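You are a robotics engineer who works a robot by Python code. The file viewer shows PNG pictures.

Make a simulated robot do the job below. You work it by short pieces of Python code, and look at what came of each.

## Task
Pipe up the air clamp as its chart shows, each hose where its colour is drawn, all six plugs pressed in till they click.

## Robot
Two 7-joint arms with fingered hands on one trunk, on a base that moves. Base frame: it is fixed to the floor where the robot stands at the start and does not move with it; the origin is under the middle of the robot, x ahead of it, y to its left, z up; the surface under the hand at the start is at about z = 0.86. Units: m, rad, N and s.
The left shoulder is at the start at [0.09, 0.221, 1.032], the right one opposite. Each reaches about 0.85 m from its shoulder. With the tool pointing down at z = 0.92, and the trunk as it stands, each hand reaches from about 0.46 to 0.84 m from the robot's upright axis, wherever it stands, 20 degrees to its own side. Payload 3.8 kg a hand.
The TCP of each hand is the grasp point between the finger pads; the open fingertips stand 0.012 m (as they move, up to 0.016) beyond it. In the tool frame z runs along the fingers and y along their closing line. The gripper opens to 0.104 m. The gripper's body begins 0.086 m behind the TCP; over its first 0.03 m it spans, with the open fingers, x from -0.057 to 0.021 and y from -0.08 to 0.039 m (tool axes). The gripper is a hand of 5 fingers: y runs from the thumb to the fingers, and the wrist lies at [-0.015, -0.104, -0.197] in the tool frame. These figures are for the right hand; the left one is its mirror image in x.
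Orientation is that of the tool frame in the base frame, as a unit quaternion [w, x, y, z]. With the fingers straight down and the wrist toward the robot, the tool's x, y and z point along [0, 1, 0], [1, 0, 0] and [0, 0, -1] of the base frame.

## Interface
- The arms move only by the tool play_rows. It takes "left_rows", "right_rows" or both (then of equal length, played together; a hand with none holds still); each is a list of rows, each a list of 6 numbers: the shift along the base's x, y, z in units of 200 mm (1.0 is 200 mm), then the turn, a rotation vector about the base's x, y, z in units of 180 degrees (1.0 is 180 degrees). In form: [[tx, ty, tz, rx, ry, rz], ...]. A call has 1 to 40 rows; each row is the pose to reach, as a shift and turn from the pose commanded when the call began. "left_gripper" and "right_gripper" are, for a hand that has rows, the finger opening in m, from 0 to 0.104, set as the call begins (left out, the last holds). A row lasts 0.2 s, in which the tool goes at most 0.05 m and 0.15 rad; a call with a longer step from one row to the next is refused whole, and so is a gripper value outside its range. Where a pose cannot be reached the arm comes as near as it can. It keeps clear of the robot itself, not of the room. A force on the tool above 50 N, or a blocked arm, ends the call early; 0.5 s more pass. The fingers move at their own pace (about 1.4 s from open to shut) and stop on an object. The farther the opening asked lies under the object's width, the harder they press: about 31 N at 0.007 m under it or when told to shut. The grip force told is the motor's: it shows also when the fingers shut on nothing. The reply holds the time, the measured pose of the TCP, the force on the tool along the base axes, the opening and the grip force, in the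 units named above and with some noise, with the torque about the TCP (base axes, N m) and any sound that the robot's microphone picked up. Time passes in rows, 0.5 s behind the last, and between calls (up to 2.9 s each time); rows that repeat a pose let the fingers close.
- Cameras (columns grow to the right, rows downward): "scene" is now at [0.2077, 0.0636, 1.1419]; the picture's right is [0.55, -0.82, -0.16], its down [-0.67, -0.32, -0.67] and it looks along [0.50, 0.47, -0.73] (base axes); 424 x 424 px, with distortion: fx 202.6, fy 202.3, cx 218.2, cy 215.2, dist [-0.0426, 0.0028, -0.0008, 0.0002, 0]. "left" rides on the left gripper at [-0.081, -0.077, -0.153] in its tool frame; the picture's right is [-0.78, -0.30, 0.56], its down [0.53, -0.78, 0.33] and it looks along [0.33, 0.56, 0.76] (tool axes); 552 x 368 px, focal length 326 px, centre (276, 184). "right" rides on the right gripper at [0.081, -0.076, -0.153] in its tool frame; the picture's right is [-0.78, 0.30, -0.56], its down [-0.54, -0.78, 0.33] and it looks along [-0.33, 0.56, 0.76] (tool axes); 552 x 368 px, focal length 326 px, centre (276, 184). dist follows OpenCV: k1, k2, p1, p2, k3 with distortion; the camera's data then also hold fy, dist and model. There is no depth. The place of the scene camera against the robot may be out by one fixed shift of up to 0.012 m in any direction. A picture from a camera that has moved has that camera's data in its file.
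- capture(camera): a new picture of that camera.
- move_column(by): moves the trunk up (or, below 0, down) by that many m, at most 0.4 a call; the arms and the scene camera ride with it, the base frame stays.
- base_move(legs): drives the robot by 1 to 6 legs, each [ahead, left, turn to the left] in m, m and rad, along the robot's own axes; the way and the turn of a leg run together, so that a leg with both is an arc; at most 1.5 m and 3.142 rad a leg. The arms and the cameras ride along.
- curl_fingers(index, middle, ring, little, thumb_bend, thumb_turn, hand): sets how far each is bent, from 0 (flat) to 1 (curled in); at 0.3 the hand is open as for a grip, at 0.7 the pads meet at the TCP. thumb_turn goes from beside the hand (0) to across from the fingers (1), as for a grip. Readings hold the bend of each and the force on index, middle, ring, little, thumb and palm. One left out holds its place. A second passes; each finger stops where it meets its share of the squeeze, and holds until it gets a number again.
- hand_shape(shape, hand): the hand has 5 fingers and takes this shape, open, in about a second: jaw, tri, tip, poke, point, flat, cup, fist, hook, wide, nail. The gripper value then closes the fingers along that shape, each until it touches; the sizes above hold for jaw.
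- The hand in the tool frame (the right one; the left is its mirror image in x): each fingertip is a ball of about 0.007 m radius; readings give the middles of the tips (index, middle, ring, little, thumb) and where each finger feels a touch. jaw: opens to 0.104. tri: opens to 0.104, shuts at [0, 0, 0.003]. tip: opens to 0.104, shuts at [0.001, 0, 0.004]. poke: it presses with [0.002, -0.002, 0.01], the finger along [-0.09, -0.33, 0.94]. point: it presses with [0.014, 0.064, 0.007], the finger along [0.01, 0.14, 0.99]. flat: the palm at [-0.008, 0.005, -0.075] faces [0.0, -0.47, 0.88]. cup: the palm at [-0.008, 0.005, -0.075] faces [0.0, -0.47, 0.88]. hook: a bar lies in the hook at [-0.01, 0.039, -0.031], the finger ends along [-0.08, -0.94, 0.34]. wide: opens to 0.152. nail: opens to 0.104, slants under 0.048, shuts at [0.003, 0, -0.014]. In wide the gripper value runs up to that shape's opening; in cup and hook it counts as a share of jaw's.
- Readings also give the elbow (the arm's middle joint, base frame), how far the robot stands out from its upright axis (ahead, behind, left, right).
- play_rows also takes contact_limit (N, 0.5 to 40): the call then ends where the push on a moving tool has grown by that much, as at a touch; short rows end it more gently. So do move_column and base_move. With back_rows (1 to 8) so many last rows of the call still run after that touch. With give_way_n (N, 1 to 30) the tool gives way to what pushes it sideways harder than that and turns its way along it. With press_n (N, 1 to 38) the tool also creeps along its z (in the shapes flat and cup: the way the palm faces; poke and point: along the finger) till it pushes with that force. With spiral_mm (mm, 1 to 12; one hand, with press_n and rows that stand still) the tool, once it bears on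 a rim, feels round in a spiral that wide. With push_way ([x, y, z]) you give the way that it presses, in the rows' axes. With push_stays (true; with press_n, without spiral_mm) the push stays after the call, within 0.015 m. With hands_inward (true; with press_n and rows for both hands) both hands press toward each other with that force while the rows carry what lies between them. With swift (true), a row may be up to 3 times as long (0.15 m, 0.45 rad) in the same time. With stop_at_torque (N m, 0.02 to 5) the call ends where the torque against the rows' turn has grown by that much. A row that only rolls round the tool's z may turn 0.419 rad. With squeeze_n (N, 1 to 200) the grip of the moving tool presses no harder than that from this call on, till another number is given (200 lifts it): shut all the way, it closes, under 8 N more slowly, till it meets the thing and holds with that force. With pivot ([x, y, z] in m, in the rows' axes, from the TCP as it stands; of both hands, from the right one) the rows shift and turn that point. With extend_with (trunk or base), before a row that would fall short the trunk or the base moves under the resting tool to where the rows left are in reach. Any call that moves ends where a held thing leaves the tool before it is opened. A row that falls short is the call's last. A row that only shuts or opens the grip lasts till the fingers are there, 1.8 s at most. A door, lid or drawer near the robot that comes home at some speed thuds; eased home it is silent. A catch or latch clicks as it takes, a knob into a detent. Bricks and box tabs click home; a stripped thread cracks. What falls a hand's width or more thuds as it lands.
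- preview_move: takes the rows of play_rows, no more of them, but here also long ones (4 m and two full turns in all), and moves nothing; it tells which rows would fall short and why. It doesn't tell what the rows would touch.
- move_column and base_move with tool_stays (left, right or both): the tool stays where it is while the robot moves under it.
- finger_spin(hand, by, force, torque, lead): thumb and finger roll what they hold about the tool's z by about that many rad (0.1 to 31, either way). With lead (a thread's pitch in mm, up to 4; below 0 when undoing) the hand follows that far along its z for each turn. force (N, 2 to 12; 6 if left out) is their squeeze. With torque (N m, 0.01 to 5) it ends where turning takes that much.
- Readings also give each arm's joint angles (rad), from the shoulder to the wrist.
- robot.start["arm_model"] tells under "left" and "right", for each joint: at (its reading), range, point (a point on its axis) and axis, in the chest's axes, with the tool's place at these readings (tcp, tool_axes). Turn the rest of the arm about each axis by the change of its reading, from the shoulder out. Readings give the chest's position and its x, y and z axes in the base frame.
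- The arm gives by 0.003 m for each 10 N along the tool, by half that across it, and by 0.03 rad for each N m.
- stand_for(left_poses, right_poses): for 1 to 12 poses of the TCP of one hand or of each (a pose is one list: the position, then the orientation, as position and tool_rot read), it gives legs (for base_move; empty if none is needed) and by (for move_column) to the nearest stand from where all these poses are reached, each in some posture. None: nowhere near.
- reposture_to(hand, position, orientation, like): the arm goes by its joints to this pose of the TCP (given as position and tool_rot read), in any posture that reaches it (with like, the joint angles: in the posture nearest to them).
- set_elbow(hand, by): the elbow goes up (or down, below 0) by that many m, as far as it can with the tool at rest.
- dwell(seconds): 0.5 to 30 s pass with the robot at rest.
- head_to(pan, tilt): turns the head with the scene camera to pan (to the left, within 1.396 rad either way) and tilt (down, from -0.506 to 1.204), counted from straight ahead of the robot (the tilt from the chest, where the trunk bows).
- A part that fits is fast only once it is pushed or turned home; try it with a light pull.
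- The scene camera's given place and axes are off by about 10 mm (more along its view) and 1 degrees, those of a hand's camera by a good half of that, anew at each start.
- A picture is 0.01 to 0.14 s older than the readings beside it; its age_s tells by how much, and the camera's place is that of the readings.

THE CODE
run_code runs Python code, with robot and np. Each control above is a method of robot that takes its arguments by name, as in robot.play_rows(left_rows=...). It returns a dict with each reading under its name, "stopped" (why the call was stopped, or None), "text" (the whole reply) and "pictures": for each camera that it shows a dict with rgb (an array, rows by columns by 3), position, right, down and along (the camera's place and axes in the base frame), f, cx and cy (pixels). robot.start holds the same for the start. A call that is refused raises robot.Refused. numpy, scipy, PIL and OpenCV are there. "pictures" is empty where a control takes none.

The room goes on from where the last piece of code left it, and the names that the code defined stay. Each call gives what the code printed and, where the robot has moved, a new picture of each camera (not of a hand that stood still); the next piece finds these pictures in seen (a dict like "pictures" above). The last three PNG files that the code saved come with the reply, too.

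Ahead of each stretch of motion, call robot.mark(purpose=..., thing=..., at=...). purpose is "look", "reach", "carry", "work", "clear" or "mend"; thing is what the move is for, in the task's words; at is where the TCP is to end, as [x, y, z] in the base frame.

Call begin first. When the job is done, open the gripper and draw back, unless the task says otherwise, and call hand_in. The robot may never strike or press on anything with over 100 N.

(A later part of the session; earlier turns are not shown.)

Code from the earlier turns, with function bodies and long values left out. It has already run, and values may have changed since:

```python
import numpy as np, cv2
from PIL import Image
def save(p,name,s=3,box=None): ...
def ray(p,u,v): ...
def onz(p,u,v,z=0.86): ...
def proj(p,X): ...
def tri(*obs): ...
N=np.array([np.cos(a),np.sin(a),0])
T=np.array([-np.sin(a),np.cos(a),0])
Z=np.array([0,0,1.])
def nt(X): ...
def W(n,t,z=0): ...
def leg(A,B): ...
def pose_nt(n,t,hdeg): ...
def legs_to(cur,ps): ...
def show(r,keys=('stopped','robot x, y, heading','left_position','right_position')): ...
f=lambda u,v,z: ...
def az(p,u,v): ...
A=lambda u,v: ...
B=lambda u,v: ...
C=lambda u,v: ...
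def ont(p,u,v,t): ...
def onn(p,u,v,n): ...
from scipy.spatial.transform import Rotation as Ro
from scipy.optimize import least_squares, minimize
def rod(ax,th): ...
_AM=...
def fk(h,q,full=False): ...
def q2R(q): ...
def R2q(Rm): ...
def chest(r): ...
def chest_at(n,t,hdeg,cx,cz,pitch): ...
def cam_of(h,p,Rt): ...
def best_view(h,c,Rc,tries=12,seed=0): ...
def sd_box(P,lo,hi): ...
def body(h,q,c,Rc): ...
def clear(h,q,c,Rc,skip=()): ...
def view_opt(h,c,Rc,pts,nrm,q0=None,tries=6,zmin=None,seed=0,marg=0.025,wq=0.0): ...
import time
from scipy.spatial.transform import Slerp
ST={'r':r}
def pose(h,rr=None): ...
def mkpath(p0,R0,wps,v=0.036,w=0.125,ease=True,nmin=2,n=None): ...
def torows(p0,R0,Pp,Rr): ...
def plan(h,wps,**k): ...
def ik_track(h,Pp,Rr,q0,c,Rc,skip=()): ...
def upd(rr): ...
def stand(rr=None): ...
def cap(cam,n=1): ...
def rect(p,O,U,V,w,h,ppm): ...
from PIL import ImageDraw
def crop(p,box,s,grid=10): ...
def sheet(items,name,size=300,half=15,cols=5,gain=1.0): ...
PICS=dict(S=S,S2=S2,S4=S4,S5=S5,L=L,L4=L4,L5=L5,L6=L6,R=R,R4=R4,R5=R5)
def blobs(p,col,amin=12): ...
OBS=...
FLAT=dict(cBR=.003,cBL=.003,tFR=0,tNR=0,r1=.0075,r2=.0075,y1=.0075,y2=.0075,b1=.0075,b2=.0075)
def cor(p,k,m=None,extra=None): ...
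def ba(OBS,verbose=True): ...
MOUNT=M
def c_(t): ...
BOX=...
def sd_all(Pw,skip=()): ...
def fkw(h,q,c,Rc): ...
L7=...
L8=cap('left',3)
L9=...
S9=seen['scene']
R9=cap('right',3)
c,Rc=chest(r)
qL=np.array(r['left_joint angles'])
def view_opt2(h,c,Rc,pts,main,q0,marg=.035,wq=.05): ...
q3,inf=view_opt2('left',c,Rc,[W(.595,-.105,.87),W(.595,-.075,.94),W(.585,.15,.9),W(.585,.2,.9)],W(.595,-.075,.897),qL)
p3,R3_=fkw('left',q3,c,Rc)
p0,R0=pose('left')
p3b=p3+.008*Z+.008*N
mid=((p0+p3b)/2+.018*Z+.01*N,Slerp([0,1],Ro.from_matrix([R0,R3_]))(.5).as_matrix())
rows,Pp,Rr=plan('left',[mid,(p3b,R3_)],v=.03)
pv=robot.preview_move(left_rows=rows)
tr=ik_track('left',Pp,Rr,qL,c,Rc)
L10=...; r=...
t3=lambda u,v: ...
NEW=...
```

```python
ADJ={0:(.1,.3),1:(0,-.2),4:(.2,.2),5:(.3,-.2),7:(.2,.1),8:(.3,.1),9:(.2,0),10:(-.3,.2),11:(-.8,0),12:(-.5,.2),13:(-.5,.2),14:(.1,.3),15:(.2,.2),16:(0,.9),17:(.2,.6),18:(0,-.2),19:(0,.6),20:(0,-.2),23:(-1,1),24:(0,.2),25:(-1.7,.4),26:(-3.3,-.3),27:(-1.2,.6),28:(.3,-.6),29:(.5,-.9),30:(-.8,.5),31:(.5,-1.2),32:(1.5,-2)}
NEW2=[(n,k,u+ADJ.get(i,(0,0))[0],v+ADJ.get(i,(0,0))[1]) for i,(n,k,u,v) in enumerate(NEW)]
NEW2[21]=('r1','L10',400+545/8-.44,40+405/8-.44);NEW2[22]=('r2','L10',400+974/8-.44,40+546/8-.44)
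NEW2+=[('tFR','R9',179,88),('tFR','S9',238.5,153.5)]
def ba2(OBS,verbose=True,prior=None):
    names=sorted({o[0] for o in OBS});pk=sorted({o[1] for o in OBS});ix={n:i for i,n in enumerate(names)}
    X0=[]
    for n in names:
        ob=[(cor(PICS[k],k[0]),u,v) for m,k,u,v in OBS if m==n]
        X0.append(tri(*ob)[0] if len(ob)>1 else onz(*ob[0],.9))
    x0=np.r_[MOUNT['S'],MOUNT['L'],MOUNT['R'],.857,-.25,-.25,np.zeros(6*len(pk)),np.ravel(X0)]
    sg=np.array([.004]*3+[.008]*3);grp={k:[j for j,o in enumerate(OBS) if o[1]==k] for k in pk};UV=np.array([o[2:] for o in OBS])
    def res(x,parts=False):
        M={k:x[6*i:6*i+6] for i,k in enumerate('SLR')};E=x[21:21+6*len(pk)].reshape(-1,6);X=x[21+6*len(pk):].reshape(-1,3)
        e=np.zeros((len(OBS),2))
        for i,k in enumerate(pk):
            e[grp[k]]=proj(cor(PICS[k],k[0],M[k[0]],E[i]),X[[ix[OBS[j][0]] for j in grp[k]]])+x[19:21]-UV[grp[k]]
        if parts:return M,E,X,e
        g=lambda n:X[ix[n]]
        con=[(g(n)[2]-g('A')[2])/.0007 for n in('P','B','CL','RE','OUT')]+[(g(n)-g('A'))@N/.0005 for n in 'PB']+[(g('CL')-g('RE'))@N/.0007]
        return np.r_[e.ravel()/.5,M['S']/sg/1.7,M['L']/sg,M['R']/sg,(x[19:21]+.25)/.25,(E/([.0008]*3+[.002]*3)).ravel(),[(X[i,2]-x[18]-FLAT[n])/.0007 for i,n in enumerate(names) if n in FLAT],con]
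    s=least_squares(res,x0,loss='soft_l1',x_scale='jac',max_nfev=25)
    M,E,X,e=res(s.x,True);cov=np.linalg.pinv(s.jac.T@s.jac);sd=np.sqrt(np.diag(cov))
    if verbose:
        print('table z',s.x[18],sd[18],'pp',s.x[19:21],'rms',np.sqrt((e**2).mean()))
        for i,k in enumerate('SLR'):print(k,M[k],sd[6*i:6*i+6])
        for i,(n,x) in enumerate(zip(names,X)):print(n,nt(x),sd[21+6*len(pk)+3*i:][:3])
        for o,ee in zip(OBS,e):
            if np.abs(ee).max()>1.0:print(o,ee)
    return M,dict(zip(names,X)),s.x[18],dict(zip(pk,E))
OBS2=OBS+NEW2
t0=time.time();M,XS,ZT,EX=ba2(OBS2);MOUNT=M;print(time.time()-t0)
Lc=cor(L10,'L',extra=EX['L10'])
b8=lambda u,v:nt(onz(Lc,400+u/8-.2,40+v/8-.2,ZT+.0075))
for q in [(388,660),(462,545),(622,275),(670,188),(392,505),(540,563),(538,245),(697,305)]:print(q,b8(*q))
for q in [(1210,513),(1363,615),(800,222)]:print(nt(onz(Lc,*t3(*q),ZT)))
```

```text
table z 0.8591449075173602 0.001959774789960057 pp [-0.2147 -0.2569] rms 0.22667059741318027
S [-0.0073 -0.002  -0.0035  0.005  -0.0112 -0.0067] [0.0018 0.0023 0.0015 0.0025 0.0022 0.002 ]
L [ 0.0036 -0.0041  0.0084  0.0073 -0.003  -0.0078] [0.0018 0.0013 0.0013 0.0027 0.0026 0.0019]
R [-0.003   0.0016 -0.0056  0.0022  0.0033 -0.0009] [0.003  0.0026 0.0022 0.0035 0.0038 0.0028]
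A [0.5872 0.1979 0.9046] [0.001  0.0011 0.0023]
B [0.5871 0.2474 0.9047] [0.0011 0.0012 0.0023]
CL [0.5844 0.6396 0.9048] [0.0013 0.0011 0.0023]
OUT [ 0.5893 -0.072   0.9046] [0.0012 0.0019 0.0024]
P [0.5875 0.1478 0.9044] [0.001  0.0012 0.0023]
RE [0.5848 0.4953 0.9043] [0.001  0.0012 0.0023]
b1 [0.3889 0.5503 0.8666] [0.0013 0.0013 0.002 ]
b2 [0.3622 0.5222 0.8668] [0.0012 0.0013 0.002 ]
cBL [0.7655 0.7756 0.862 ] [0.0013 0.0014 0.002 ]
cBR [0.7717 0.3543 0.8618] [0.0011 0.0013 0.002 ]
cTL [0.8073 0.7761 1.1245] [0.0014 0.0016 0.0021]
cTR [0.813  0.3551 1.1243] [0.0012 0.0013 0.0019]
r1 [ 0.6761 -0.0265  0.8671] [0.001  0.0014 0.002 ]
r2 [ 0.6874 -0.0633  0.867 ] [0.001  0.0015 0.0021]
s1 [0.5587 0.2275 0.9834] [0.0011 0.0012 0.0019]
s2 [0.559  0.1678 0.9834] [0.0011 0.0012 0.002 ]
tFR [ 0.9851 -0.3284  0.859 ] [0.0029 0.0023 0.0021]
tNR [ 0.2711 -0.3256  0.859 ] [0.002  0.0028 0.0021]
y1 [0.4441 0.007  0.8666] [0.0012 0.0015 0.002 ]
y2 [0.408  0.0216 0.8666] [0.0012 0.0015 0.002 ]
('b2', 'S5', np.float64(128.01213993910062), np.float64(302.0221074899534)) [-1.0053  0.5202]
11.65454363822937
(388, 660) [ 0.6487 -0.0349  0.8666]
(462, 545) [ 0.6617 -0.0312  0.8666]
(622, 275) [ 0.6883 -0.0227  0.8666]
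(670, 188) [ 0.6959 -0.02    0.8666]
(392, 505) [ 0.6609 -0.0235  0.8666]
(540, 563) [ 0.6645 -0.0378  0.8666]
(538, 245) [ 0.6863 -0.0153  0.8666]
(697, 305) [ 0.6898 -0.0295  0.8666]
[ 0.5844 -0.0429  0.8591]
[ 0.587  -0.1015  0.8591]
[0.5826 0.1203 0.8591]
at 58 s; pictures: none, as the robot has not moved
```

```python
PORT={k:XS[k].copy() for k in('OUT','P','A','B','RE','CL')}
PORT['OUT']=W(.588,-.0715,.9048)
for k in PORT: PORT[k][2]=.9048
ZT=.8595;BOX['table']=([.268,-2.3,.82],[.985,2.8,ZT])
def hd(deg): return np.cos(np.radians(deg))*N+np.sin(np.radians(deg))*T
def GR(d,tau):
    d=np.array([d[0],d[1],0.]);d/=np.linalg.norm(d);c_,s_=np.cos(np.radians(tau)),np.sin(np.radians(tau))
    z=-Z*c_+d*s_;x=d*c_+Z*s_;return np.stack([x,np.cross(z,x),z],1)
TAU=15
DIN=hd(180.35)
PO={k:(PORT[k]-DIN*.02,GR(DIN,TAU)) for k in PORT}
for k,dg in dict(r1=197.7,r2=198,y1=68,y2=68,b1=134,b2=134).items(): PO[k]=(XS[k]+.003*Z,GR(hd(dg),TAU))
def col(b): return .052+(-.07)*(b/.22)**1.2,1.0436+.23*b/.22,.286-.251*b/.22
def ik_pose(h,p,Rt,c,Rc,q0):
    m=_AM[h];pc=Rc.T@(p-c);Rtc=Rc.T@Rt;mid=m['rng'].mean(1);hw=(m['rng'][:,1]-m['rng'][:,0])/2
    def f(q):
        pp,RR=fk(h,q);return np.r_[(pc-pp)*100,30*Ro.from_matrix(Rtc@RR.T).as_rotvec(),.3*((q-mid)/hw)**3,10*np.minimum(clear(h,q,c,Rc)[-5:]-.05,0)]
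    s=least_squares(f,np.clip(q0,m['rng'][:,0]+.03,m['rng'][:,1]-.03),bounds=(m['rng'][:,0]+.02,m['rng'][:,1]-.02),max_nfev=40)
    q=s.x;return q,np.linalg.norm(s.fun[:3])/100,np.min(np.minimum(q-m['rng'][:,0],m['rng'][:,1]-q)),clear(h,q,c,Rc)[-5:].min()
qR=np.array(r['right_joint angles']);print(qR)
qs=np.array([1.2,.8,-.6,1.2,-1.2,1.2,-1.2])
for st,b,ks in [((.04,.12,30),.08,['r2','OUT','r1','P','y1','B','y2','RE']),((.04,.20,35),.08,['r2','OUT','P','y1','B','y2','RE']),((.04,.50,25),.08,['RE','b1','b2','CL','A']),((.04,.45,10),.08,['RE','b1','b2','CL','A'])]:
    c,Rc=chest_at(*st,*col(b));print(st,b)
    for k in ks:
        q,e,mg,cl=ik_pose('right',*PO[k],c,Rc,qs);print('  ',k,q.round(2),round(e,4),round(mg,2),round(cl,3),nt(c+Rc@fk('right',q,True)[2][3]).round(2))
```

```text
[ 2.232  0.119 -1.335  1.124 -1.689  1.772 -2.15 ]
(0.04, 0.12, 30) 0.08
   r2 [ 0.65  0.95  0.05  2.03 -1.49  1.99 -2.98] 0.2507 0.02 0.032 [ 0.42 -0.19  0.98]
   OUT [ 0.41  0.95  0.37  2.13 -1.47  1.99 -2.98] 0.1778 0.02 0.043 [ 0.39 -0.22  0.97]
   r1 [ 0.7   0.91 -0.02  2.04 -1.52  1.99 -2.98] 0.2346 0.02 0.027 [ 0.42 -0.18  0.98]
   P [ 1.89  1.26 -1.76  2.1  -1.57  0.93 -2.98] 0.0792 0.02 0.069 [ 0.45 -0.21  1.13]
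   y1 [ 1.23  1.7  -1.34  2.49 -2.29  1.33 -1.21] 0.0985 0.02 0.078 [ 0.35 -0.29  1.13]
   B [ 1.71  1.02 -1.55  1.91 -1.57  0.95 -2.98] 0.0618 0.02 0.044 [ 0.48 -0.15  1.11]
   y2 [ 1.36  1.32 -1.49  2.49 -2.36  1.74 -0.95] 0.117 0.02 0.074 [ 0.43 -0.23  1.08]
   RE [ 1.71  0.36 -1.56  1.28 -1.57  0.86 -2.98] 0.0573 0.02 0.062 [0.49 0.04 1.11]
(0.04, 0.2, 35) 0.08
   r2 [ 0.27  1.06  0.47  2.07 -1.4   1.99 -2.98] 0.2825 0.02 0.043 [ 0.4  -0.13  0.99]
   OUT [ 0.01  1.    0.83  2.16 -1.36  1.99 -2.98] 0.215 0.02 0.055 [ 0.37 -0.16  0.98]
   P [ 0.08  2.07 -0.23  2.31 -1.55  0.41 -2.98] 0.0983 0.02 0.112 [ 0.41 -0.13  1.25]
   y1 [ 0.94  2.55 -1.65  2.49 -2.57  0.21 -1.25] 0.0837 0.02 0.157 [ 0.21 -0.18  1.28]
   B [ 1.8   1.35 -1.64  2.12 -1.57  0.96 -2.98] 0.0759 0.02 0.064 [ 0.46 -0.12  1.12]
   y2 [ 1.01  2.55 -1.82  2.49 -2.84  0.15 -1.11] 0.107 0.02 0.169 [ 0.19 -0.19  1.27]
   RE [ 1.68  0.71 -1.51  1.57 -1.57  0.92 -2.98] 0.0479 0.02 0.068 [0.52 0.06 1.1 ]
(0.04, 0.5, 25) 0.08
   RE [ 2.04  1.2  -1.93  2.11 -1.57  0.86 -2.98] 0.0849 0.02 0.119 [0.43 0.15 1.15]
   b1 [ 1.3   1.28 -1.38  2.49 -2.17  0.95 -2.09] 0.0392 0.02 0.099 [0.4  0.13 1.08]
   b2 [ 1.27  1.37 -1.38  2.49 -2.06  0.88 -2.22] 0.0635 0.02 0.118 [0.39 0.11 1.08]
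   CL [ 1.72  0.86 -1.57  1.84 -1.57  0.93 -2.98] 0.0615 0.02 0.083 [0.48 0.24 1.11]
   A [ 0.35  1.01  0.45  2.1  -1.4   1.99 -2.98] 0.2202 0.02 0.058 [0.35 0.12 0.98]
(0.04, 0.45, 10) 0.08
   RE [ 1.85  0.71 -1.73  1.87 -1.57  0.84 -2.98] 0.08 0.02 0.114 [0.41 0.12 1.14]
   b1 [ 1.56  0.77 -1.62  2.37 -2.3   1.03 -1.89] 0.0 0.14 0.099 [0.4  0.1  1.07]
   b2 [ 1.49  0.87 -1.58  2.49 -2.34  1.07 -1.9 ] 0.0032 0.02 0.112 [0.38 0.08 1.06]
   CL [ 1.76  0.36 -1.62  1.56 -1.57  0.85 -2.98] 0.0693 0.02 0.105 [0.44 0.22 1.12]
   A [ 0.9   0.79 -0.19  1.99 -1.53  1.99 -2.98] 0.1995 0.02 0.053 [0.34 0.07 0.98]
at 58 s; pictures: none, as the robot has not moved
```

```python
qs=np.array([1.2,.8,-.8,1.4,1.5,-1.0,0.0])
for st,b,ks in [((.02,.12,15),.08,['r2','OUT','r1','P','y1','B','y2','RE']),((.02,.15,0),.08,['r2','OUT','P','y1','B','y2','RE']),((.02,.12,15),.16,['r2','OUT','P','y1','B','y2','RE']),((.02,.45,10),.08,['RE','b1','b2','CL','A']),((.02,.45,10),.16,['RE','b1','b2','CL','A'])]:
    c,Rc=chest_at(*st,*col(b));print(st,b)
    for k in ks:
        q,e,mg,cl=ik_pose('right',*PO[k],c,Rc,qs);print('  ',k,q.round(2),round(e,4),round(mg,2),round(cl,3),nt(c+Rc@fk('right',q,True)[2][3]).round(2))
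```

```text
(0.02, 0.12, 15) 0.08
   r2 [ 1.64  0.46 -1.29  0.19  1.89 -1.88 -1.74] 0.0139 0.13 0.022 [ 0.44 -0.11  1.09]
   OUT [ 1.55  1.1  -1.34  1.24  2.16 -1.54 -1.11] 0.0 0.47 0.047 [ 0.36 -0.27  1.09]
   r1 [ 1.63  0.41 -1.27  0.19  1.88 -1.87 -1.69] 0.0043 0.14 0.02 [ 0.44 -0.09  1.09]
   P [ 1.74  0.69 -1.61  1.22  2.22 -1.24 -0.83] 0.0 0.64 0.047 [ 0.42 -0.17  1.11]
   y1 [ 1.32  1.3  -1.38  2.49  0.69 -1.52  1.95] 0.0452 0.02 0.138 [ 0.31 -0.31  1.08]
   B [ 1.69  0.4  -1.53  1.    2.13 -1.23 -0.74] 0.0 0.73 0.047 [ 0.44 -0.09  1.1 ]
   y2 [ 1.4   1.13 -1.49  2.49  0.7  -1.68  2.07] 0.0642 0.02 0.142 [ 0.35 -0.28  1.07]
   RE [ 1.68 -0.37 -1.25  0.19  1.84 -1.13 -0.79] 0.0531 0.03 0.08 [0.36 0.12 1.11]
(0.02, 0.15, 0) 0.08
   r2 [ 1.66  0.2  -1.34  0.19  1.89 -1.81 -1.75] 0.0502 0.16 0.026 [ 0.38 -0.1   1.1 ]
   OUT [ 1.68  0.6  -1.49  0.8   2.18 -1.64 -1.27] 0.0001 0.37 0.043 [ 0.35 -0.21  1.1 ]
   P [ 1.71  0.22 -1.56  0.79  2.21 -1.4  -1.  ] 0.0 0.61 0.044 [ 0.38 -0.11  1.1 ]
   y1 [ 1.29  1.14 -1.36  2.49  0.61 -1.47  1.83] 0.0066 0.02 0.138 [ 0.22 -0.32  1.06]
   B [ 1.64 -0.2  -1.14  0.33  1.79 -1.49 -1.02] 0.0005 0.21 0.079 [0.37 0.01 1.1 ]
   y2 [ 1.39  1.04 -1.47  2.49  0.63 -1.56  1.91] 0.0295 0.02 0.134 [ 0.25 -0.31  1.06]
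   RE [ 1.7  -0.38 -1.57  0.51  2.12 -0.99 -0.73] 0.0859 0.02 0.077 [0.35 0.06 1.1 ]
(0.02, 0.12, 15) 0.16
   r2 [ 1.4   0.44 -1.17  0.19  1.79 -1.71 -1.81] 0.0386 0.16 0.046 [ 0.4  -0.11  1.14]
   OUT [ 1.19  0.9  -1.08  0.99  1.96 -1.54 -1.24] 0.0 0.46 0.051 [ 0.35 -0.24  1.13]
   P [ 1.29  0.5  -1.18  0.94  1.86 -1.35 -0.94] 0.0 0.66 0.049 [ 0.39 -0.13  1.12]
   y1 [ 0.19  1.18 -0.68  2.47  0.2  -1.44  1.85] 0.0001 0.04 0.161 [ 0.22 -0.33  1.08]
   B [ 1.33  0.16 -1.07  0.61  1.69 -1.35 -0.95] 0.0 0.56 0.086 [ 0.4  -0.03  1.12]
   y2 [ 0.53  1.18 -1.1   2.49  0.17 -1.52  2.01] 0.0152 0.02 0.159 [ 0.25 -0.32  1.09]
   RE [ 1.43 -0.36 -1.1   0.19  1.64 -1.02 -0.88] 0.0762 0.04 0.101 [0.34 0.11 1.16]
(0.02, 0.45, 10) 0.08
   RE [ 1.5   0.44 -1.16  1.07  1.85 -1.43 -0.76] 0.0 0.58 0.06 [0.41 0.19 1.06]
   b1 [ 1.28  0.76 -1.34  2.32  0.85 -1.14  1.05] 0.0 0.19 0.093 [0.36 0.1  1.02]
   b2 [ 1.22  0.87 -1.32  2.45  0.82 -1.15  1.07] 0.0001 0.06 0.093 [0.34 0.08 1.02]
   CL [ 1.61 -0.09 -1.15  0.47  1.77 -1.39 -0.84] 0.0001 0.31 0.114 [0.4  0.35 1.09]
   A [ 1.53  0.98 -1.26  1.05  2.09 -1.67 -1.22] 0.0 0.33 0.079 [0.35 0.05 1.09]
(0.02, 0.45, 10) 0.16
   RE [ 1.31  0.26 -1.1   0.73  1.74 -1.4  -0.99] 0.0 0.6 0.092 [0.38 0.24 1.12]
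   b1 [ 0.83  0.69 -1.21  2.13  0.66 -1.05  0.82] 0.0 0.39 0.108 [0.3  0.11 1.03]
   b2 [ 0.74  0.79 -1.18  2.26  0.62 -1.06  0.84] 0.0 0.26 0.109 [0.28 0.08 1.03]
   CL [ 1.43 -0.21 -1.03  0.2   1.64 -1.29 -1.07] 0.0187 0.16 0.135 [0.36 0.37 1.15]
   A [ 1.3   0.77 -1.15  0.72  1.95 -1.65 -1.42] 0.0 0.36 0.089 [0.35 0.1  1.13]
at 58 s; pictures: none, as the robot has not moved
```

```python
def GRh(h,d,tau):
    Rm=GR(d,tau)
    return Rm if h=='right' else Rm@np.diag([-1,-1,1.])
PD=dict(r1=197.7,r2=198,y1=68,y2=68,b1=134,b2=134)
def PZ(h,k,tau=TAU):
    return (PORT[k]-DIN*.02,GRh(h,DIN,tau)) if k in PORT else (XS[k]+.003*Z,GRh(h,hd(PD[k]),tau))
qs=np.array([1.2,.8,-.8,1.4,1.5,-1.0,0.0])
for b in (.22,.16,.10):
    c,Rc=chest_at(*stand(),*col(b));print('left',b)
    for k in ['r2','OUT','r1','P']:
        q,e,mg,cl=ik_pose('left',*PZ('left',k),c,Rc,qs);print('  ',k,q.round(2),round(e,4),round(mg,2),round(cl,3),nt(c+Rc@fk('left',q,True)[2][3]).round(2))
for st,b in [((.03,.45,5),.12),((.03,.52,5),.12),((.04,.52,10),.16)]:
    c,Rc=chest_at(*st,*col(b));print(st,b)
    for k in ['y1','y2','B','RE','b1','b2','CL','A']:
        q,e,mg,cl=ik_pose('right',*PZ('right',k),c,Rc,qs);print('  ',k,q.round(2),round(e,4),round(mg,2),round(cl,3),nt(c+Rc@fk('right',q,True)[2][3]).round(2))
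im=np.hstack([L9['rgb'][200:,60:380],L10['rgb'][200:,60:380]]).astype(float);save((255*(im/255)**.55).astype(np.uint8),'a.png',2)
```

```text
left 0.22
   r2 [ 1.    0.42 -0.62  0.52  1.43 -1.17 -0.95] 0.0 0.49 0.08 [0.42 0.17 1.14]
   OUT [ 0.92  0.65 -0.87  1.04  1.66 -1.25 -0.87] 0.0 0.75 0.092 [0.41 0.23 1.13]
   r1 [ 0.88  0.58 -0.66  0.77  1.53 -1.17 -0.88] 0.0 0.73 0.069 [0.41 0.22 1.12]
   P [ 0.57  1.09 -0.62  1.19  1.9  -1.37 -1.17] 0.0 0.64 0.093 [0.37 0.37 1.16]
left 0.16
   r2 [ 1.02  0.68 -0.77  0.99  1.57 -1.19 -0.66] 0.0 0.82 0.052 [0.44 0.23 1.08]
   OUT [ 1.05  0.82 -0.93  1.3   1.74 -1.27 -0.7 ] 0.0 0.74 0.078 [0.44 0.26 1.09]
   r1 [ 0.93  0.79 -0.73  1.12  1.61 -1.19 -0.66] 0.0 0.82 0.051 [0.43 0.27 1.07]
   P [ 0.55  1.26 -0.5   1.41  1.98 -1.39 -1.05] 0.0 0.62 0.085 [0.37 0.39 1.12]
left 0.1
   r2 [ 1.34  0.91 -1.18  1.23  1.86 -1.09 -0.52] 0.0 0.92 0.049 [0.47 0.27 1.07]
   OUT [ 1.23  0.95 -1.    1.47  1.84 -1.29 -0.58] 0.0 0.72 0.05 [0.46 0.28 1.06]
   r1 [ 1.25  1.03 -1.11  1.33  1.87 -1.1  -0.54] 0.0 0.91 0.049 [0.45 0.3  1.07]
   P [ 0.52  1.41 -0.35  1.55  2.09 -1.42 -0.97] 0.0 0.59 0.079 [0.38 0.4  1.1 ]
(0.03, 0.45, 5) 0.12
   y1 [ 0.89  2.07 -1.35  2.16  1.02 -0.31  1.18] 0.0 0.36 0.206 [ 0.06 -0.04  1.25]
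   y2 [ 0.95  2.17 -1.46  2.28  0.85 -0.29  1.32] 0.0 0.23 0.212 [ 0.03 -0.03  1.26]
   B [ 1.42  0.73 -1.22  0.95  1.99 -1.6  -1.21] 0.0 0.4 0.08 [0.35 0.08 1.1 ]
   RE [ 1.42  0.23 -1.17  0.84  1.8  -1.42 -0.89] 0.0 0.59 0.077 [0.39 0.22 1.09]
   b1 [ 1.08  0.63 -1.33  2.19  0.75 -1.11  0.92] 0.0 0.32 0.093 [0.33 0.11 1.02]
   b2 [ 1.01  0.73 -1.31  2.33  0.71 -1.13  0.93] 0.0 0.18 0.091 [0.31 0.08 1.02]
   CL [ 1.56 -0.3  -1.19  0.2   1.8  -1.33 -1.02] 0.0133 0.1 0.128 [0.36 0.37 1.13]
   A [ 1.44  0.77 -1.24  0.86  2.01 -1.66 -1.32] 0.0 0.34 0.083 [0.35 0.07 1.11]
(0.03, 0.52, 5) 0.12
   y1 [ 1.03  2.05 -1.46  1.94  1.66 -0.3   0.45] 0.0 0.52 0.202 [0.05 0.03 1.23]
   y2 [ 0.99  2.16 -1.5   2.07  1.62 -0.21  0.49] 0.0 0.4 0.211 [0.03 0.04 1.26]
   B [ 1.45  0.77 -1.25  0.81  2.02 -1.69 -1.37] 0.0 0.32 0.082 [0.34 0.14 1.11]
   RE [ 1.4   0.42 -1.17  0.98  1.85 -1.46 -0.93] 0.0 0.55 0.078 [0.38 0.24 1.09]
   b1 [ 0.96  0.88 -1.2   2.33  0.84 -1.05  0.78] 0.0 0.19 0.103 [0.28 0.11 1.03]
   b2 [ 0.85  1.01 -1.14  2.45  0.82 -1.03  0.77] 0.0001 0.07 0.111 [0.25 0.08 1.04]
   CL [ 1.48 -0.04 -1.17  0.53  1.77 -1.39 -0.94] 0.0001 0.36 0.12 [0.39 0.37 1.11]
   A [ 1.48  0.75 -1.27  0.61  2.   -1.78 -1.51] 0.0 0.23 0.083 [0.35 0.15 1.12]
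(0.04, 0.52, 10) 0.16
   y1 [ 0.94  2.06 -1.62  1.9   1.72 -0.12  0.4 ] 0.0 0.5 0.213 [0.09 0.03 1.28]
   y2 [ 0.48  2.16 -1.44  2.02  1.68  0.17  0.58] 0.0 0.41 0.228 [0.12 0.05 1.34]
   B [ 1.25  0.89 -1.16  0.87  1.99 -1.63 -1.4 ] 0.0 0.38 0.087 [0.35 0.14 1.13]
   RE [ 1.23  0.53 -1.11  1.04  1.81 -1.4  -0.95] 0.0 0.61 0.086 [0.38 0.23 1.11]
   b1 [ 0.66  0.94 -1.09  2.31  0.7  -0.98  0.75] 0.0 0.2 0.126 [0.27 0.11 1.05]
   b2 [ 0.53  1.06 -1.01  2.42  0.67 -0.95  0.75] 0.0001 0.09 0.141 [0.24 0.09 1.06]
   CL [ 1.32  0.11 -1.13  0.67  1.71 -1.33 -0.92] 0.0 0.51 0.123 [0.4  0.35 1.12]
   A [ 1.29  0.88 -1.18  0.69  1.99 -1.71 -1.54] 0.0 0.3 0.089 [0.35 0.14 1.14]
at 58 s; pictures: a.png
```

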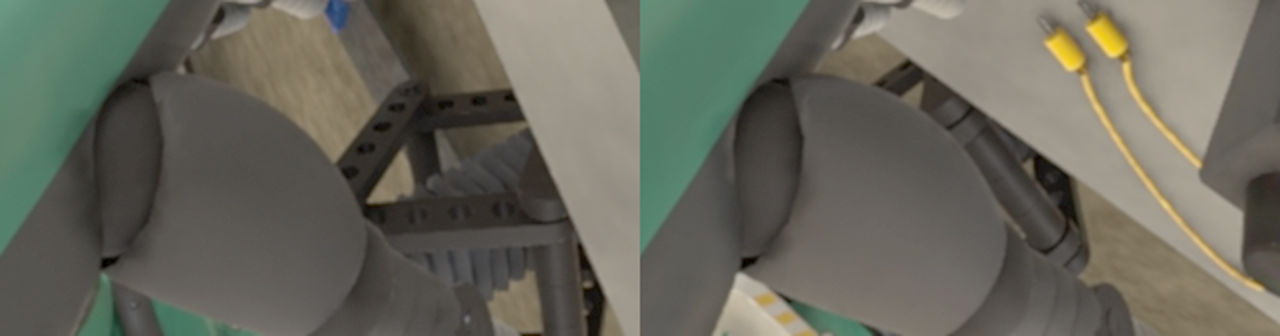

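```python
print('gauge',nt(ont(Lc,*t3(1290,783),-.0715)))
gn=nt(ont(Lc,*t3(1290,783),-.0715))[0]
for q in [(1213,735),(1365,820),(1255,697),(1335,866)]:print(nt(onn(Lc,*t3(*q),gn)))
robot.mark(purpose="reach",thing="red hose plug",at=list(XS['r2']+.004*Z))
r=upd(robot.hand_shape(shape='tri',hand='left'))
show(r,('left_opening','left_bend','left_fingertips','left_position'))
TAU=10
c,Rc=chest(r);qL=np.array(r['left_joint angles']);p0,R0=pose('left')
d2=hd(197.8);Rg=GRh('left',d2,TAU);pg=XS['r2']-.003*d2+.055*Z
Rm=GRh('left',hd(-85),0)
wps=[(W(.64,.05,1.075),Rm),(pg+.05*Z+.01*N+.015*T,GRh('left',hd(212),8)),(pg,Rg)]
rows,Pp,Rr=plan('left',wps,w=.135)
pv=robot.preview_move(left_rows=rows);print(len(rows),pv['text'])
tr=ik_track('left',Pp,Rr,qL,c,Rc);print(np.array([o[2] for o in tr]),max(o[1] for o in tr),tr[-1][0])
```

```text
gauge [ 0.5989 -0.0715  0.963 ]
[ 0.5989 -0.0493  0.9653]
[ 0.5989 -0.0934  0.9577]
[ 0.5989 -0.0587  0.9438]
[ 0.5989 -0.0855  0.9774]
left_opening 0.1024
left_bend [0.31, 0.3, 0.93, 0.92, 0.3, 0.97]
left_fingertips [[-0.0085, 0.0572, 0.0032], [0.0094, 0.059, 0.0032], [0.0254, -0.0071, -0.0521], [0.0366, -0.0092, -0.0559], [0.0004, -0.0588, 0.0021]]
left_position [0.5388, 0.2605, 1.0421]
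24 left hand would fall short: row 21, 22, 23, 24 (row 21: joint 1, 5 at its end (1 is at the shoulder); short by 0.008 m and 0.052 rad; another posture of the arm reaches the last pose; with extend_with the robot looks for a place from which the rows are in reach)
left fingertips at the last pose, as now bent (base frame): [[0.692, 0.162, 0.921], [0.705, 0.172, 0.917], [0.681, 0.238, 0.969], [0.688, 0.247, 0.971], [0.621, 0.256, 0.92]]
[0.0387 0.0398 0.045  0.0533 0.0632 0.0738 0.0846 0.0944 0.0944 0.0942
 0.0942 0.0944 0.0962 0.0961 0.0907 0.0816 0.0725 0.0665 0.0657 0.0722
 0.0922 0.1126 0.125  0.1295] 0.2147265580887549 [-1.1319  2.4412  0.8069  1.0492  2.8062 -0.6804 -1.0209]
at 59 s; pictures: scene
```

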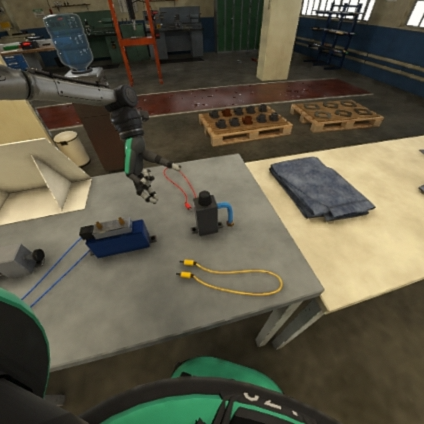

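```python
HS=np.array([[.0085,.058,.003,.008],[-.0094,.059,.003,.008],[-.026,-.007,-.052,.012],[-.037,-.009,-.056,.012],[0,-.06,.002,.008],[0,-.057,-.04,.013],[0,-.045,-.08,.02],[.011,.06,-.035,.012],[-.035,.025,-.04,.018],[.004,.035,-.075,.02],[-.038,.035,-.08,.02],[-.017,-.015,-.11,.042],[-.015,-.06,-.15,.04],[-.015,-.104,-.197,.045],[.081,-.076,-.155,.032]])
BOX['valve']=([.533,.112,.8],[.59,.285,.94]);BOX['vtop']=([.538,.14,.8],[.58,.29,.985]);BOX['reg']=([.533,-.105,.8],[.601,-.04,.988]);BOX['knob']=([.54,-.093,.8],[.582,-.05,1.018]);BOX['feed']=([.55,-.16,.8],[.575,-.1,.98])
for pt in (W(.69,-.04,1.06),W(.68,-.02,1.10)):
    qt,e,mg,cl=ik_pose('left',pt,Rg,c,Rc,np.array([.9,.6,-.6,.8,1.5,-1.2,-.9]));print(qt,e,mg,cl)
    for s in np.linspace(0,1,11):
        q=qL+(qt-qL)*s;print('  ',nt(fkw('left',q,c,Rc)[0]),clear('left',q,c,Rc).min().round(3),nt(c+Rc@fk('left',q,True)[2][3]))
```

```text
[ 1.2462  0.7761 -0.9623  1.041   1.6591 -1.275  -0.5636] 3.0352733290172842e-06 0.732146026621405 0.18343081316221652
   [0.5967 0.0285 1.0427] 0.059 [0.4293 0.2562 1.3513]
   [0.6482 0.1239 1.0944] 0.083 [0.4039 0.3126 1.3736]
   [0.6671 0.2147 1.1235] 0.099 [0.3739 0.3641 1.374 ]
   [0.6646 0.2861 1.1231] 0.077 [0.3464 0.4051 1.3538]
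   [0.6541 0.3259 1.0966] 0.079 [0.3277 0.4314 1.318 ]
   [0.6461 0.328  1.0557] 0.07 [0.3219 0.4399 1.2741]
   [0.646  0.2931 1.0154] 0.061 [0.3303 0.4298 1.231 ]
   [0.654  0.2281 0.9893] 0.031 [0.351  0.4025 1.1975]
   [0.6668 0.1437 0.9864] 0.035 [0.3794 0.3612 1.1807]
   [0.6802 0.0513 1.0102] 0.074 [0.4092 0.3105 1.1847]
   [ 0.69 -0.04  1.06] 0.107 [0.4331 0.2559 1.2102]
[ 1.2439  0.8409 -0.8767  1.1449  1.6393 -1.3627 -0.5033] 3.8118382327649896e-05 0.6444188890791296 0.1904020421005912
   [0.5967 0.0285 1.0427] 0.059 [0.4293 0.2562 1.3513]
   [0.6438 0.1185 1.0958] 0.081 [0.4043 0.3109 1.3747]
   [0.6608 0.2035 1.1277] 0.11 [0.3747 0.3611 1.377 ]
   [0.6584 0.2707 1.1326] 0.084 [0.3473 0.402  1.3593]
   [0.6486 0.3093 1.1135] 0.082 [0.3283 0.4292 1.3262]
   [0.6411 0.3139 1.0806] 0.081 [0.3216 0.4398 1.2847]
   [0.6409 0.2846 1.0475] 0.078 [0.3286 0.4331 1.2432]
   [0.6483 0.2273 1.0266] 0.063 [0.3478 0.4098 1.21  ]
   [0.6604 0.151  1.0265] 0.059 [0.3753 0.3728 1.1921]
   [0.6724 0.0658 1.051 ] 0.087 [0.4049 0.3263 1.1938]
   [ 0.68 -0.02  1.1 ] 0.126 [0.43   0.2752 1.2164]
at 59 s; pictures: none, as the robot has not moved
```

```python
r=upd(robot.set_elbow(hand='left',by=-0.12));show(r,('stopped','left_position','left_joint angles','left_elbow'));print(nt(r['left_elbow']))
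c,Rc=chest(r);qL=np.array(r['left_joint angles'])
rows,Pp,Rr=plan('left',wps,w=.135)
pv=robot.preview_move(left_rows=rows);print(len(rows),pv['text'])
tr=ik_track('left',Pp,Rr,qL,c,Rc);print(np.array([o[2] for o in tr]),max(o[1] for o in tr),tr[-1][0])
```

```text
stopped None
left_position [0.5389, 0.2602, 1.0417]
left_joint angles [-1.168, 2.33, 0.791, 1.164, 2.396, -1.531, 1.89]
left_elbow [0.2943, 0.4138, 1.3338]
[0.4326 0.2659 1.3338]
24 left hand would fall short: row 21, 22, 23, 24 (row 21: joint 1, 5 at its end (1 is at the shoulder); short by 0.008 m and 0.052 rad; another posture of the arm reaches the last pose; with extend_with the robot looks for a place from which the rows are in reach)
left fingertips at the last pose, as now bent (base frame): [[0.691, 0.162, 0.921], [0.705, 0.172, 0.917], [0.681, 0.239, 0.972], [0.689, 0.248, 0.976], [0.62, 0.257, 0.921]]
[0.06   0.0578 0.0605 0.0668 0.0755 0.0855 0.0962 0.0989 0.0993 0.0997
 0.1002 0.1009 0.1031 0.1035 0.0996 0.0939 0.0854 0.0763 0.071  0.0815
 0.1094 0.1329 0.1451 0.1491] 0.21681095593574615 [-1.1319  2.4398  0.8054  1.0515  2.8089 -0.6774 -1.0248]
at 60 s; pictures: scene
```

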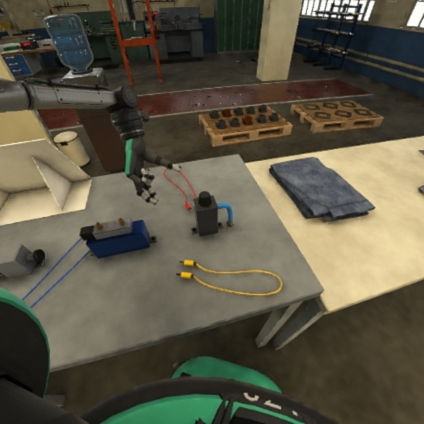

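```python
for b in (.22,.14,.08,.0):
    c_,Rc_=chest_at(*stand(),*col(b));print('left',b)
    for k in ['r2','OUT','r1','P']:
        q,e,mg,cl=ik_pose('left',*PZ('left',k,10),c_,Rc_,np.array([-1,2.3,.8,1.1,2.6,-.8,-1.]));print('  ',k,q.round(2),round(e,4),round(mg,2),round(cl,3),nt(c_+Rc_@fk('left',q,True)[2][3]).round(2))
def jpath(h,q0,q1,c,Rc,n=21):
    Ps=np.array([fkw(h,q0+(q1-q0)*s,c,Rc)[0] for s in np.linspace(0,1,n)]);cl=[clear(h,q0+(q1-q0)*s,c,Rc).min() for s in np.linspace(0,1,n)]
    d=Ps[-1]-Ps[0];u=np.clip((Ps-Ps[0])@d/(d@d),0,1);dev=np.linalg.norm(Ps-Ps[0]-np.outer(u,d),axis=1).max()
    return dict(dev=round(dev,3),sink=round(min(Ps[0,2],Ps[-1,2])-Ps[:,2].min(),3),cl=round(min(cl),3),tmax=round((Ps@T).max(),3))
for pt,dg in [(W(.66,.10,1.10),230),(W(.64,.15,1.10),240),(W(.62,.18,1.10),260),(W(.66,.12,1.08),200),(W(.62,.2,1.08),290)]:
    qt,e,mg,cl=ik_pose('left',pt,GRh('left',hd(dg),5),c,Rc,np.array([.9,.6,-.6,.8,1.5,-1.2,-.9]));print(nt(pt),dg,qt,jpath('left',qL,qt,c,Rc))
```

```text
left 0.22
   r2 [-1.13  2.49  0.43  1.43  2.84 -0.32 -0.89] 0.0777 0.02 0.162 [0.44 0.23 1.34]
   OUT [-1.13  2.45  0.52  1.5   2.84 -0.51 -1.15] 0.0448 0.02 0.17 [0.44 0.24 1.34]
   r1 [-1.13  2.39  0.44  1.46  2.84 -0.36 -0.98] 0.0664 0.02 0.15 [0.44 0.26 1.33]
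   P [-1.13  2.01  0.43  1.36  2.84 -0.87 -1.57] 0.0066 0.02 0.127 [0.41 0.35 1.3 ]
left 0.14
   r2 [-1.13  2.4   0.64  1.25  2.84 -0.6  -0.97] 0.0076 0.02 0.104 [0.47 0.23 1.23]
   OUT [-1.13  2.27  0.84  1.46  2.56 -0.77 -0.97] 0.0001 0.03 0.116 [0.46 0.26 1.23]
   r1 [-1.13  2.29  0.66  1.3   2.78 -0.63 -1.01] 0.0001 0.02 0.09 [0.46 0.26 1.23]
   P [-0.64  1.76  0.39  1.55  2.45 -1.05 -1.25] 0.0001 0.41 0.101 [0.38 0.4  1.21]
left 0.08
   r2 [-1.03  2.23  0.87  1.37  2.46 -0.73 -0.69] 0.0001 0.13 0.087 [0.48 0.27 1.17]
   OUT [-0.9   2.17  0.86  1.59  2.45 -0.86 -0.81] 0.0 0.25 0.104 [0.46 0.29 1.19]
   r1 [-0.94  2.13  0.78  1.47  2.45 -0.73 -0.72] 0.0 0.21 0.078 [0.46 0.3  1.17]
   P [ 0.1   1.41  0.16  1.67  2.04 -1.41 -0.94] 0.0 0.6 0.066 [0.37 0.41 1.08]
left 0.0
   r2 [-0.76  2.13  0.93  1.49  2.32 -0.89 -0.5 ] 0.0 0.39 0.059 [0.48 0.29 1.11]
   OUT [-0.67  2.09  0.97  1.67  2.37 -1.03 -0.63] 0.0 0.48 0.08 [0.47 0.3  1.11]
   r1 [-0.66  2.02  0.84  1.58  2.3  -0.91 -0.53] 0.0 0.5 0.057 [0.46 0.32 1.1 ]
   P [ 1.2   1.67 -0.78  1.72  2.26 -1.44 -0.9 ] 0.0 0.57 0.061 [0.37 0.41 1.05]
[0.66 0.1  1.1 ] 230 [ 0.7597  1.3121 -0.5382  1.7244  1.4116 -1.1491  0.1381] {'dev': np.float64(0.157), 'sink': np.float64(0.0), 'cl': np.float64(0.05), 'tmax': np.float64(0.256)}
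[0.64 0.15 1.1 ] 240 [-0.05    1.4244  0.2346  1.8767  1.372  -1.1142  0.3124] {'dev': np.float64(0.045), 'sink': np.float64(0.0), 'cl': np.float64(0.046), 'tmax': np.float64(0.192)}
[0.62 0.18 1.1 ] 260 [-0.2697  1.2599  0.5328  2.0546  1.0625 -1.333   0.686 ] {'dev': np.float64(0.038), 'sink': np.float64(0.0), 'cl': np.float64(0.034), 'tmax': np.float64(0.202)}
[0.66 0.12 1.08] 200 [ 0.8222  1.2226 -0.5643  1.4529  1.7336 -1.3048 -0.6128] {'dev': np.float64(0.164), 'sink': np.float64(0.0), 'cl': np.float64(0.053), 'tmax': np.float64(0.278)}
[0.62 0.2  1.08] 290 [ 0.2784  1.8151 -0.3633  2.1086  1.0635 -1.1772  1.549 ] {'dev': np.float64(0.044), 'sink': np.float64(0.0), 'cl': np.float64(0.037), 'tmax': np.float64(0.243)}
at 60 s; pictures: none, as the robot has not moved
```

```python
pt=W(.665,.10,1.09);Rt_=GRh('left',hd(212),8)
qt,e,mg,cl=ik_pose('left',pt,Rt_,c,Rc,np.array([.9,.9,-.6,1.3,1.5,-1.2,-.4]));jp=jpath('left',qL,qt,c,Rc);print(qt,jp)
assert jp['cl']>.04
robot.mark(purpose="reach",thing="red hose plug",at=list(pg))
r=upd(robot.reposture_to(hand='left',position=list(pt),orientation=R2q(Rt_),like=list(qt)))
show(r,('stopped','clock','left_position','left_joint angles','left_contact_force'));print(pt)
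c,Rc=chest(r);qL=np.array(r['left_joint angles'])
L11=cap('left',2)
rows,Pp,Rr=plan('left',[(pg+.06*Z+.02*T,GRh('left',hd(200),TAU)),(pg,Rg)])
pv=robot.preview_move(left_rows=rows);print(len(rows),pv['text'])
tr=ik_track('left',Pp,Rr,qL,c,Rc);print(np.array([o[2] for o in tr]),max(o[1] for o in tr),tr[-1][0])
```

```text
[ 0.8926  1.2371 -0.6507  1.5044  1.675  -1.2199 -0.3323] {'dev': np.float64(0.177), 'sink': np.float64(0.0), 'cl': np.float64(0.053), 'tmax': np.float64(0.274)}
stopped None
clock 63.6
left_position [0.5741, 0.353, 1.0905]
left_joint angles [0.866, 1.215, -0.59, 1.504, 1.648, -1.253, -0.325]
left_contact_force [0.3, 0.1, 0.0]
[0.5731 0.3519 1.09  ]
9 every row is in reach
left fingertips at the last pose, as now bent (base frame): [[0.69, 0.162, 0.92], [0.704, 0.172, 0.916], [0.68, 0.239, 0.971], [0.688, 0.248, 0.975], [0.619, 0.256, 0.919]]
[0.1061 0.1052 0.1086 0.1009 0.089  0.0794 0.0738 0.06   0.0499] 3.326645153638257e-05 [ 1.017   0.5698 -0.7846  0.8164  1.4912 -1.1403 -0.7579]
at 64 s; pictures: scene, left
```

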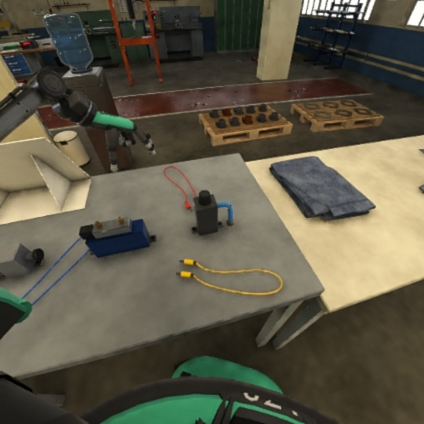

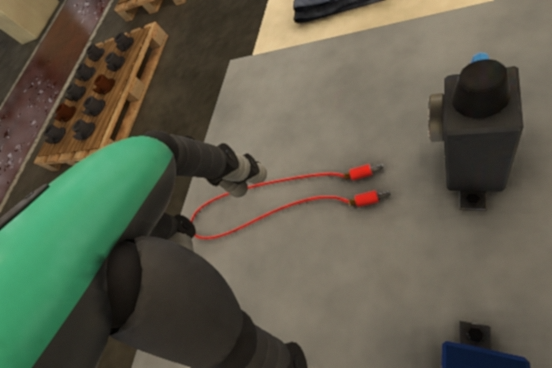

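```python
pg=XS['r2']-.004*d2+.04*Z
rows,Pp,Rr=plan('left',[(pg+.07*Z+.02*T,GRh('left',hd(200),TAU)),(pg,Rg)],v=.03)
r=upd(robot.play_rows(left_rows=rows,left_gripper=0.026))
show(r,('stopped','left_position','left_opening','left_fingertips','left_joint angles','left_elbow','left_contact_force'));print(pg)
L12=cap('left',3)
# plug model and silhouette fit
def plug_outline(p,ctr,d):
    u=np.cross(d,Z);u/=np.linalg.norm(u);v=np.cross(d,u);th=np.linspace(0,2*np.pi,32,endpoint=False);ring=np.outer(np.cos(th),u)+np.outer(np.sin(th),v)
    out=[]
    for s0,s1,rad in((-.014,.014,.0075),(.014,.028,.003),(-.022,-.014,.0045)):
        uv=proj(p,np.vstack([ctr+s0*d+rad*ring,ctr+s1*d+rad*ring]))-.25
        out.append(cv2.convexHull(uv.astype(np.float32))[:,0])
    return out
def overlay(p,name,polys=(),pts=(),box=None,s=6,gain=1.0):
    if box is None: box=(0,0,p['rgb'].shape[1],p['rgb'].shape[0])
    box=tuple(int(b) for b in box)
    im=Image.fromarray(np.clip(p['rgb']*float(gain),0,255).astype(np.uint8)).crop(box).resize(((box[2]-box[0])*s,(box[3]-box[1])*s),Image.BICUBIC);dr=ImageDraw.Draw(im)
    f=lambda q:((q[0]-box[0]+.5)*s,(q[1]-box[1]+.5)*s)
    for pl in polys: dr.line([f(q) for q in list(pl)+[pl[0]]],fill=(0,255,0))
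    for q in pts: x,y=f(q);dr.line([x-5,y,x+5,y],fill=(255,0,255));dr.line([x,y-5,x,y+5],fill=(255,0,255))
    im.save(name)
def tipsw(h,rr=None):
    rr=rr or ST['r'];p,Rt=pose(h,rr);return p+np.array(rr[h+'_fingertips'])@Rt.T
def ball(p,X,rad=.007):
    o=X-p['position'];u=np.cross(o,Z+.01*N);u/=np.linalg.norm(u);v=np.cross(o,u);v/=np.linalg.norm(v);th=np.linspace(0,2*np.pi,24)
    return proj(p,X+rad*(np.outer(np.cos(th),u)+np.outer(np.sin(th),v)))-.25
Lc=cor(L12,'L')
overlay(Lc,'a.png',plug_outline(Lc,XS['r2'],d2)+plug_outline(Lc,XS['r1'],d2)+[ball(Lc,x) for x in tipsw('left')[[0,1,4]]],box=(180,130,420,320))
```

```text
stopped None
left_position [0.6595, 0.2119, 0.9074]
left_opening 0.0256
left_fingertips [[-0.0085, 0.0202, 0.0044], [0.0085, 0.0201, 0.0038], [0.0248, -0.0067, -0.0548], [0.0363, -0.0086, -0.0606], [0.0, -0.0205, 0.0032]]
left_joint angles [0.995, 0.552, -0.766, 0.787, 1.482, -1.121, -0.784]
left_elbow [0.3022, 0.355, 1.139]
left_contact_force [-0.9, 0.1, -0.6]
[0.6605 0.2129 0.907 ]
at 66 s; pictures: scene, left, a.png
```

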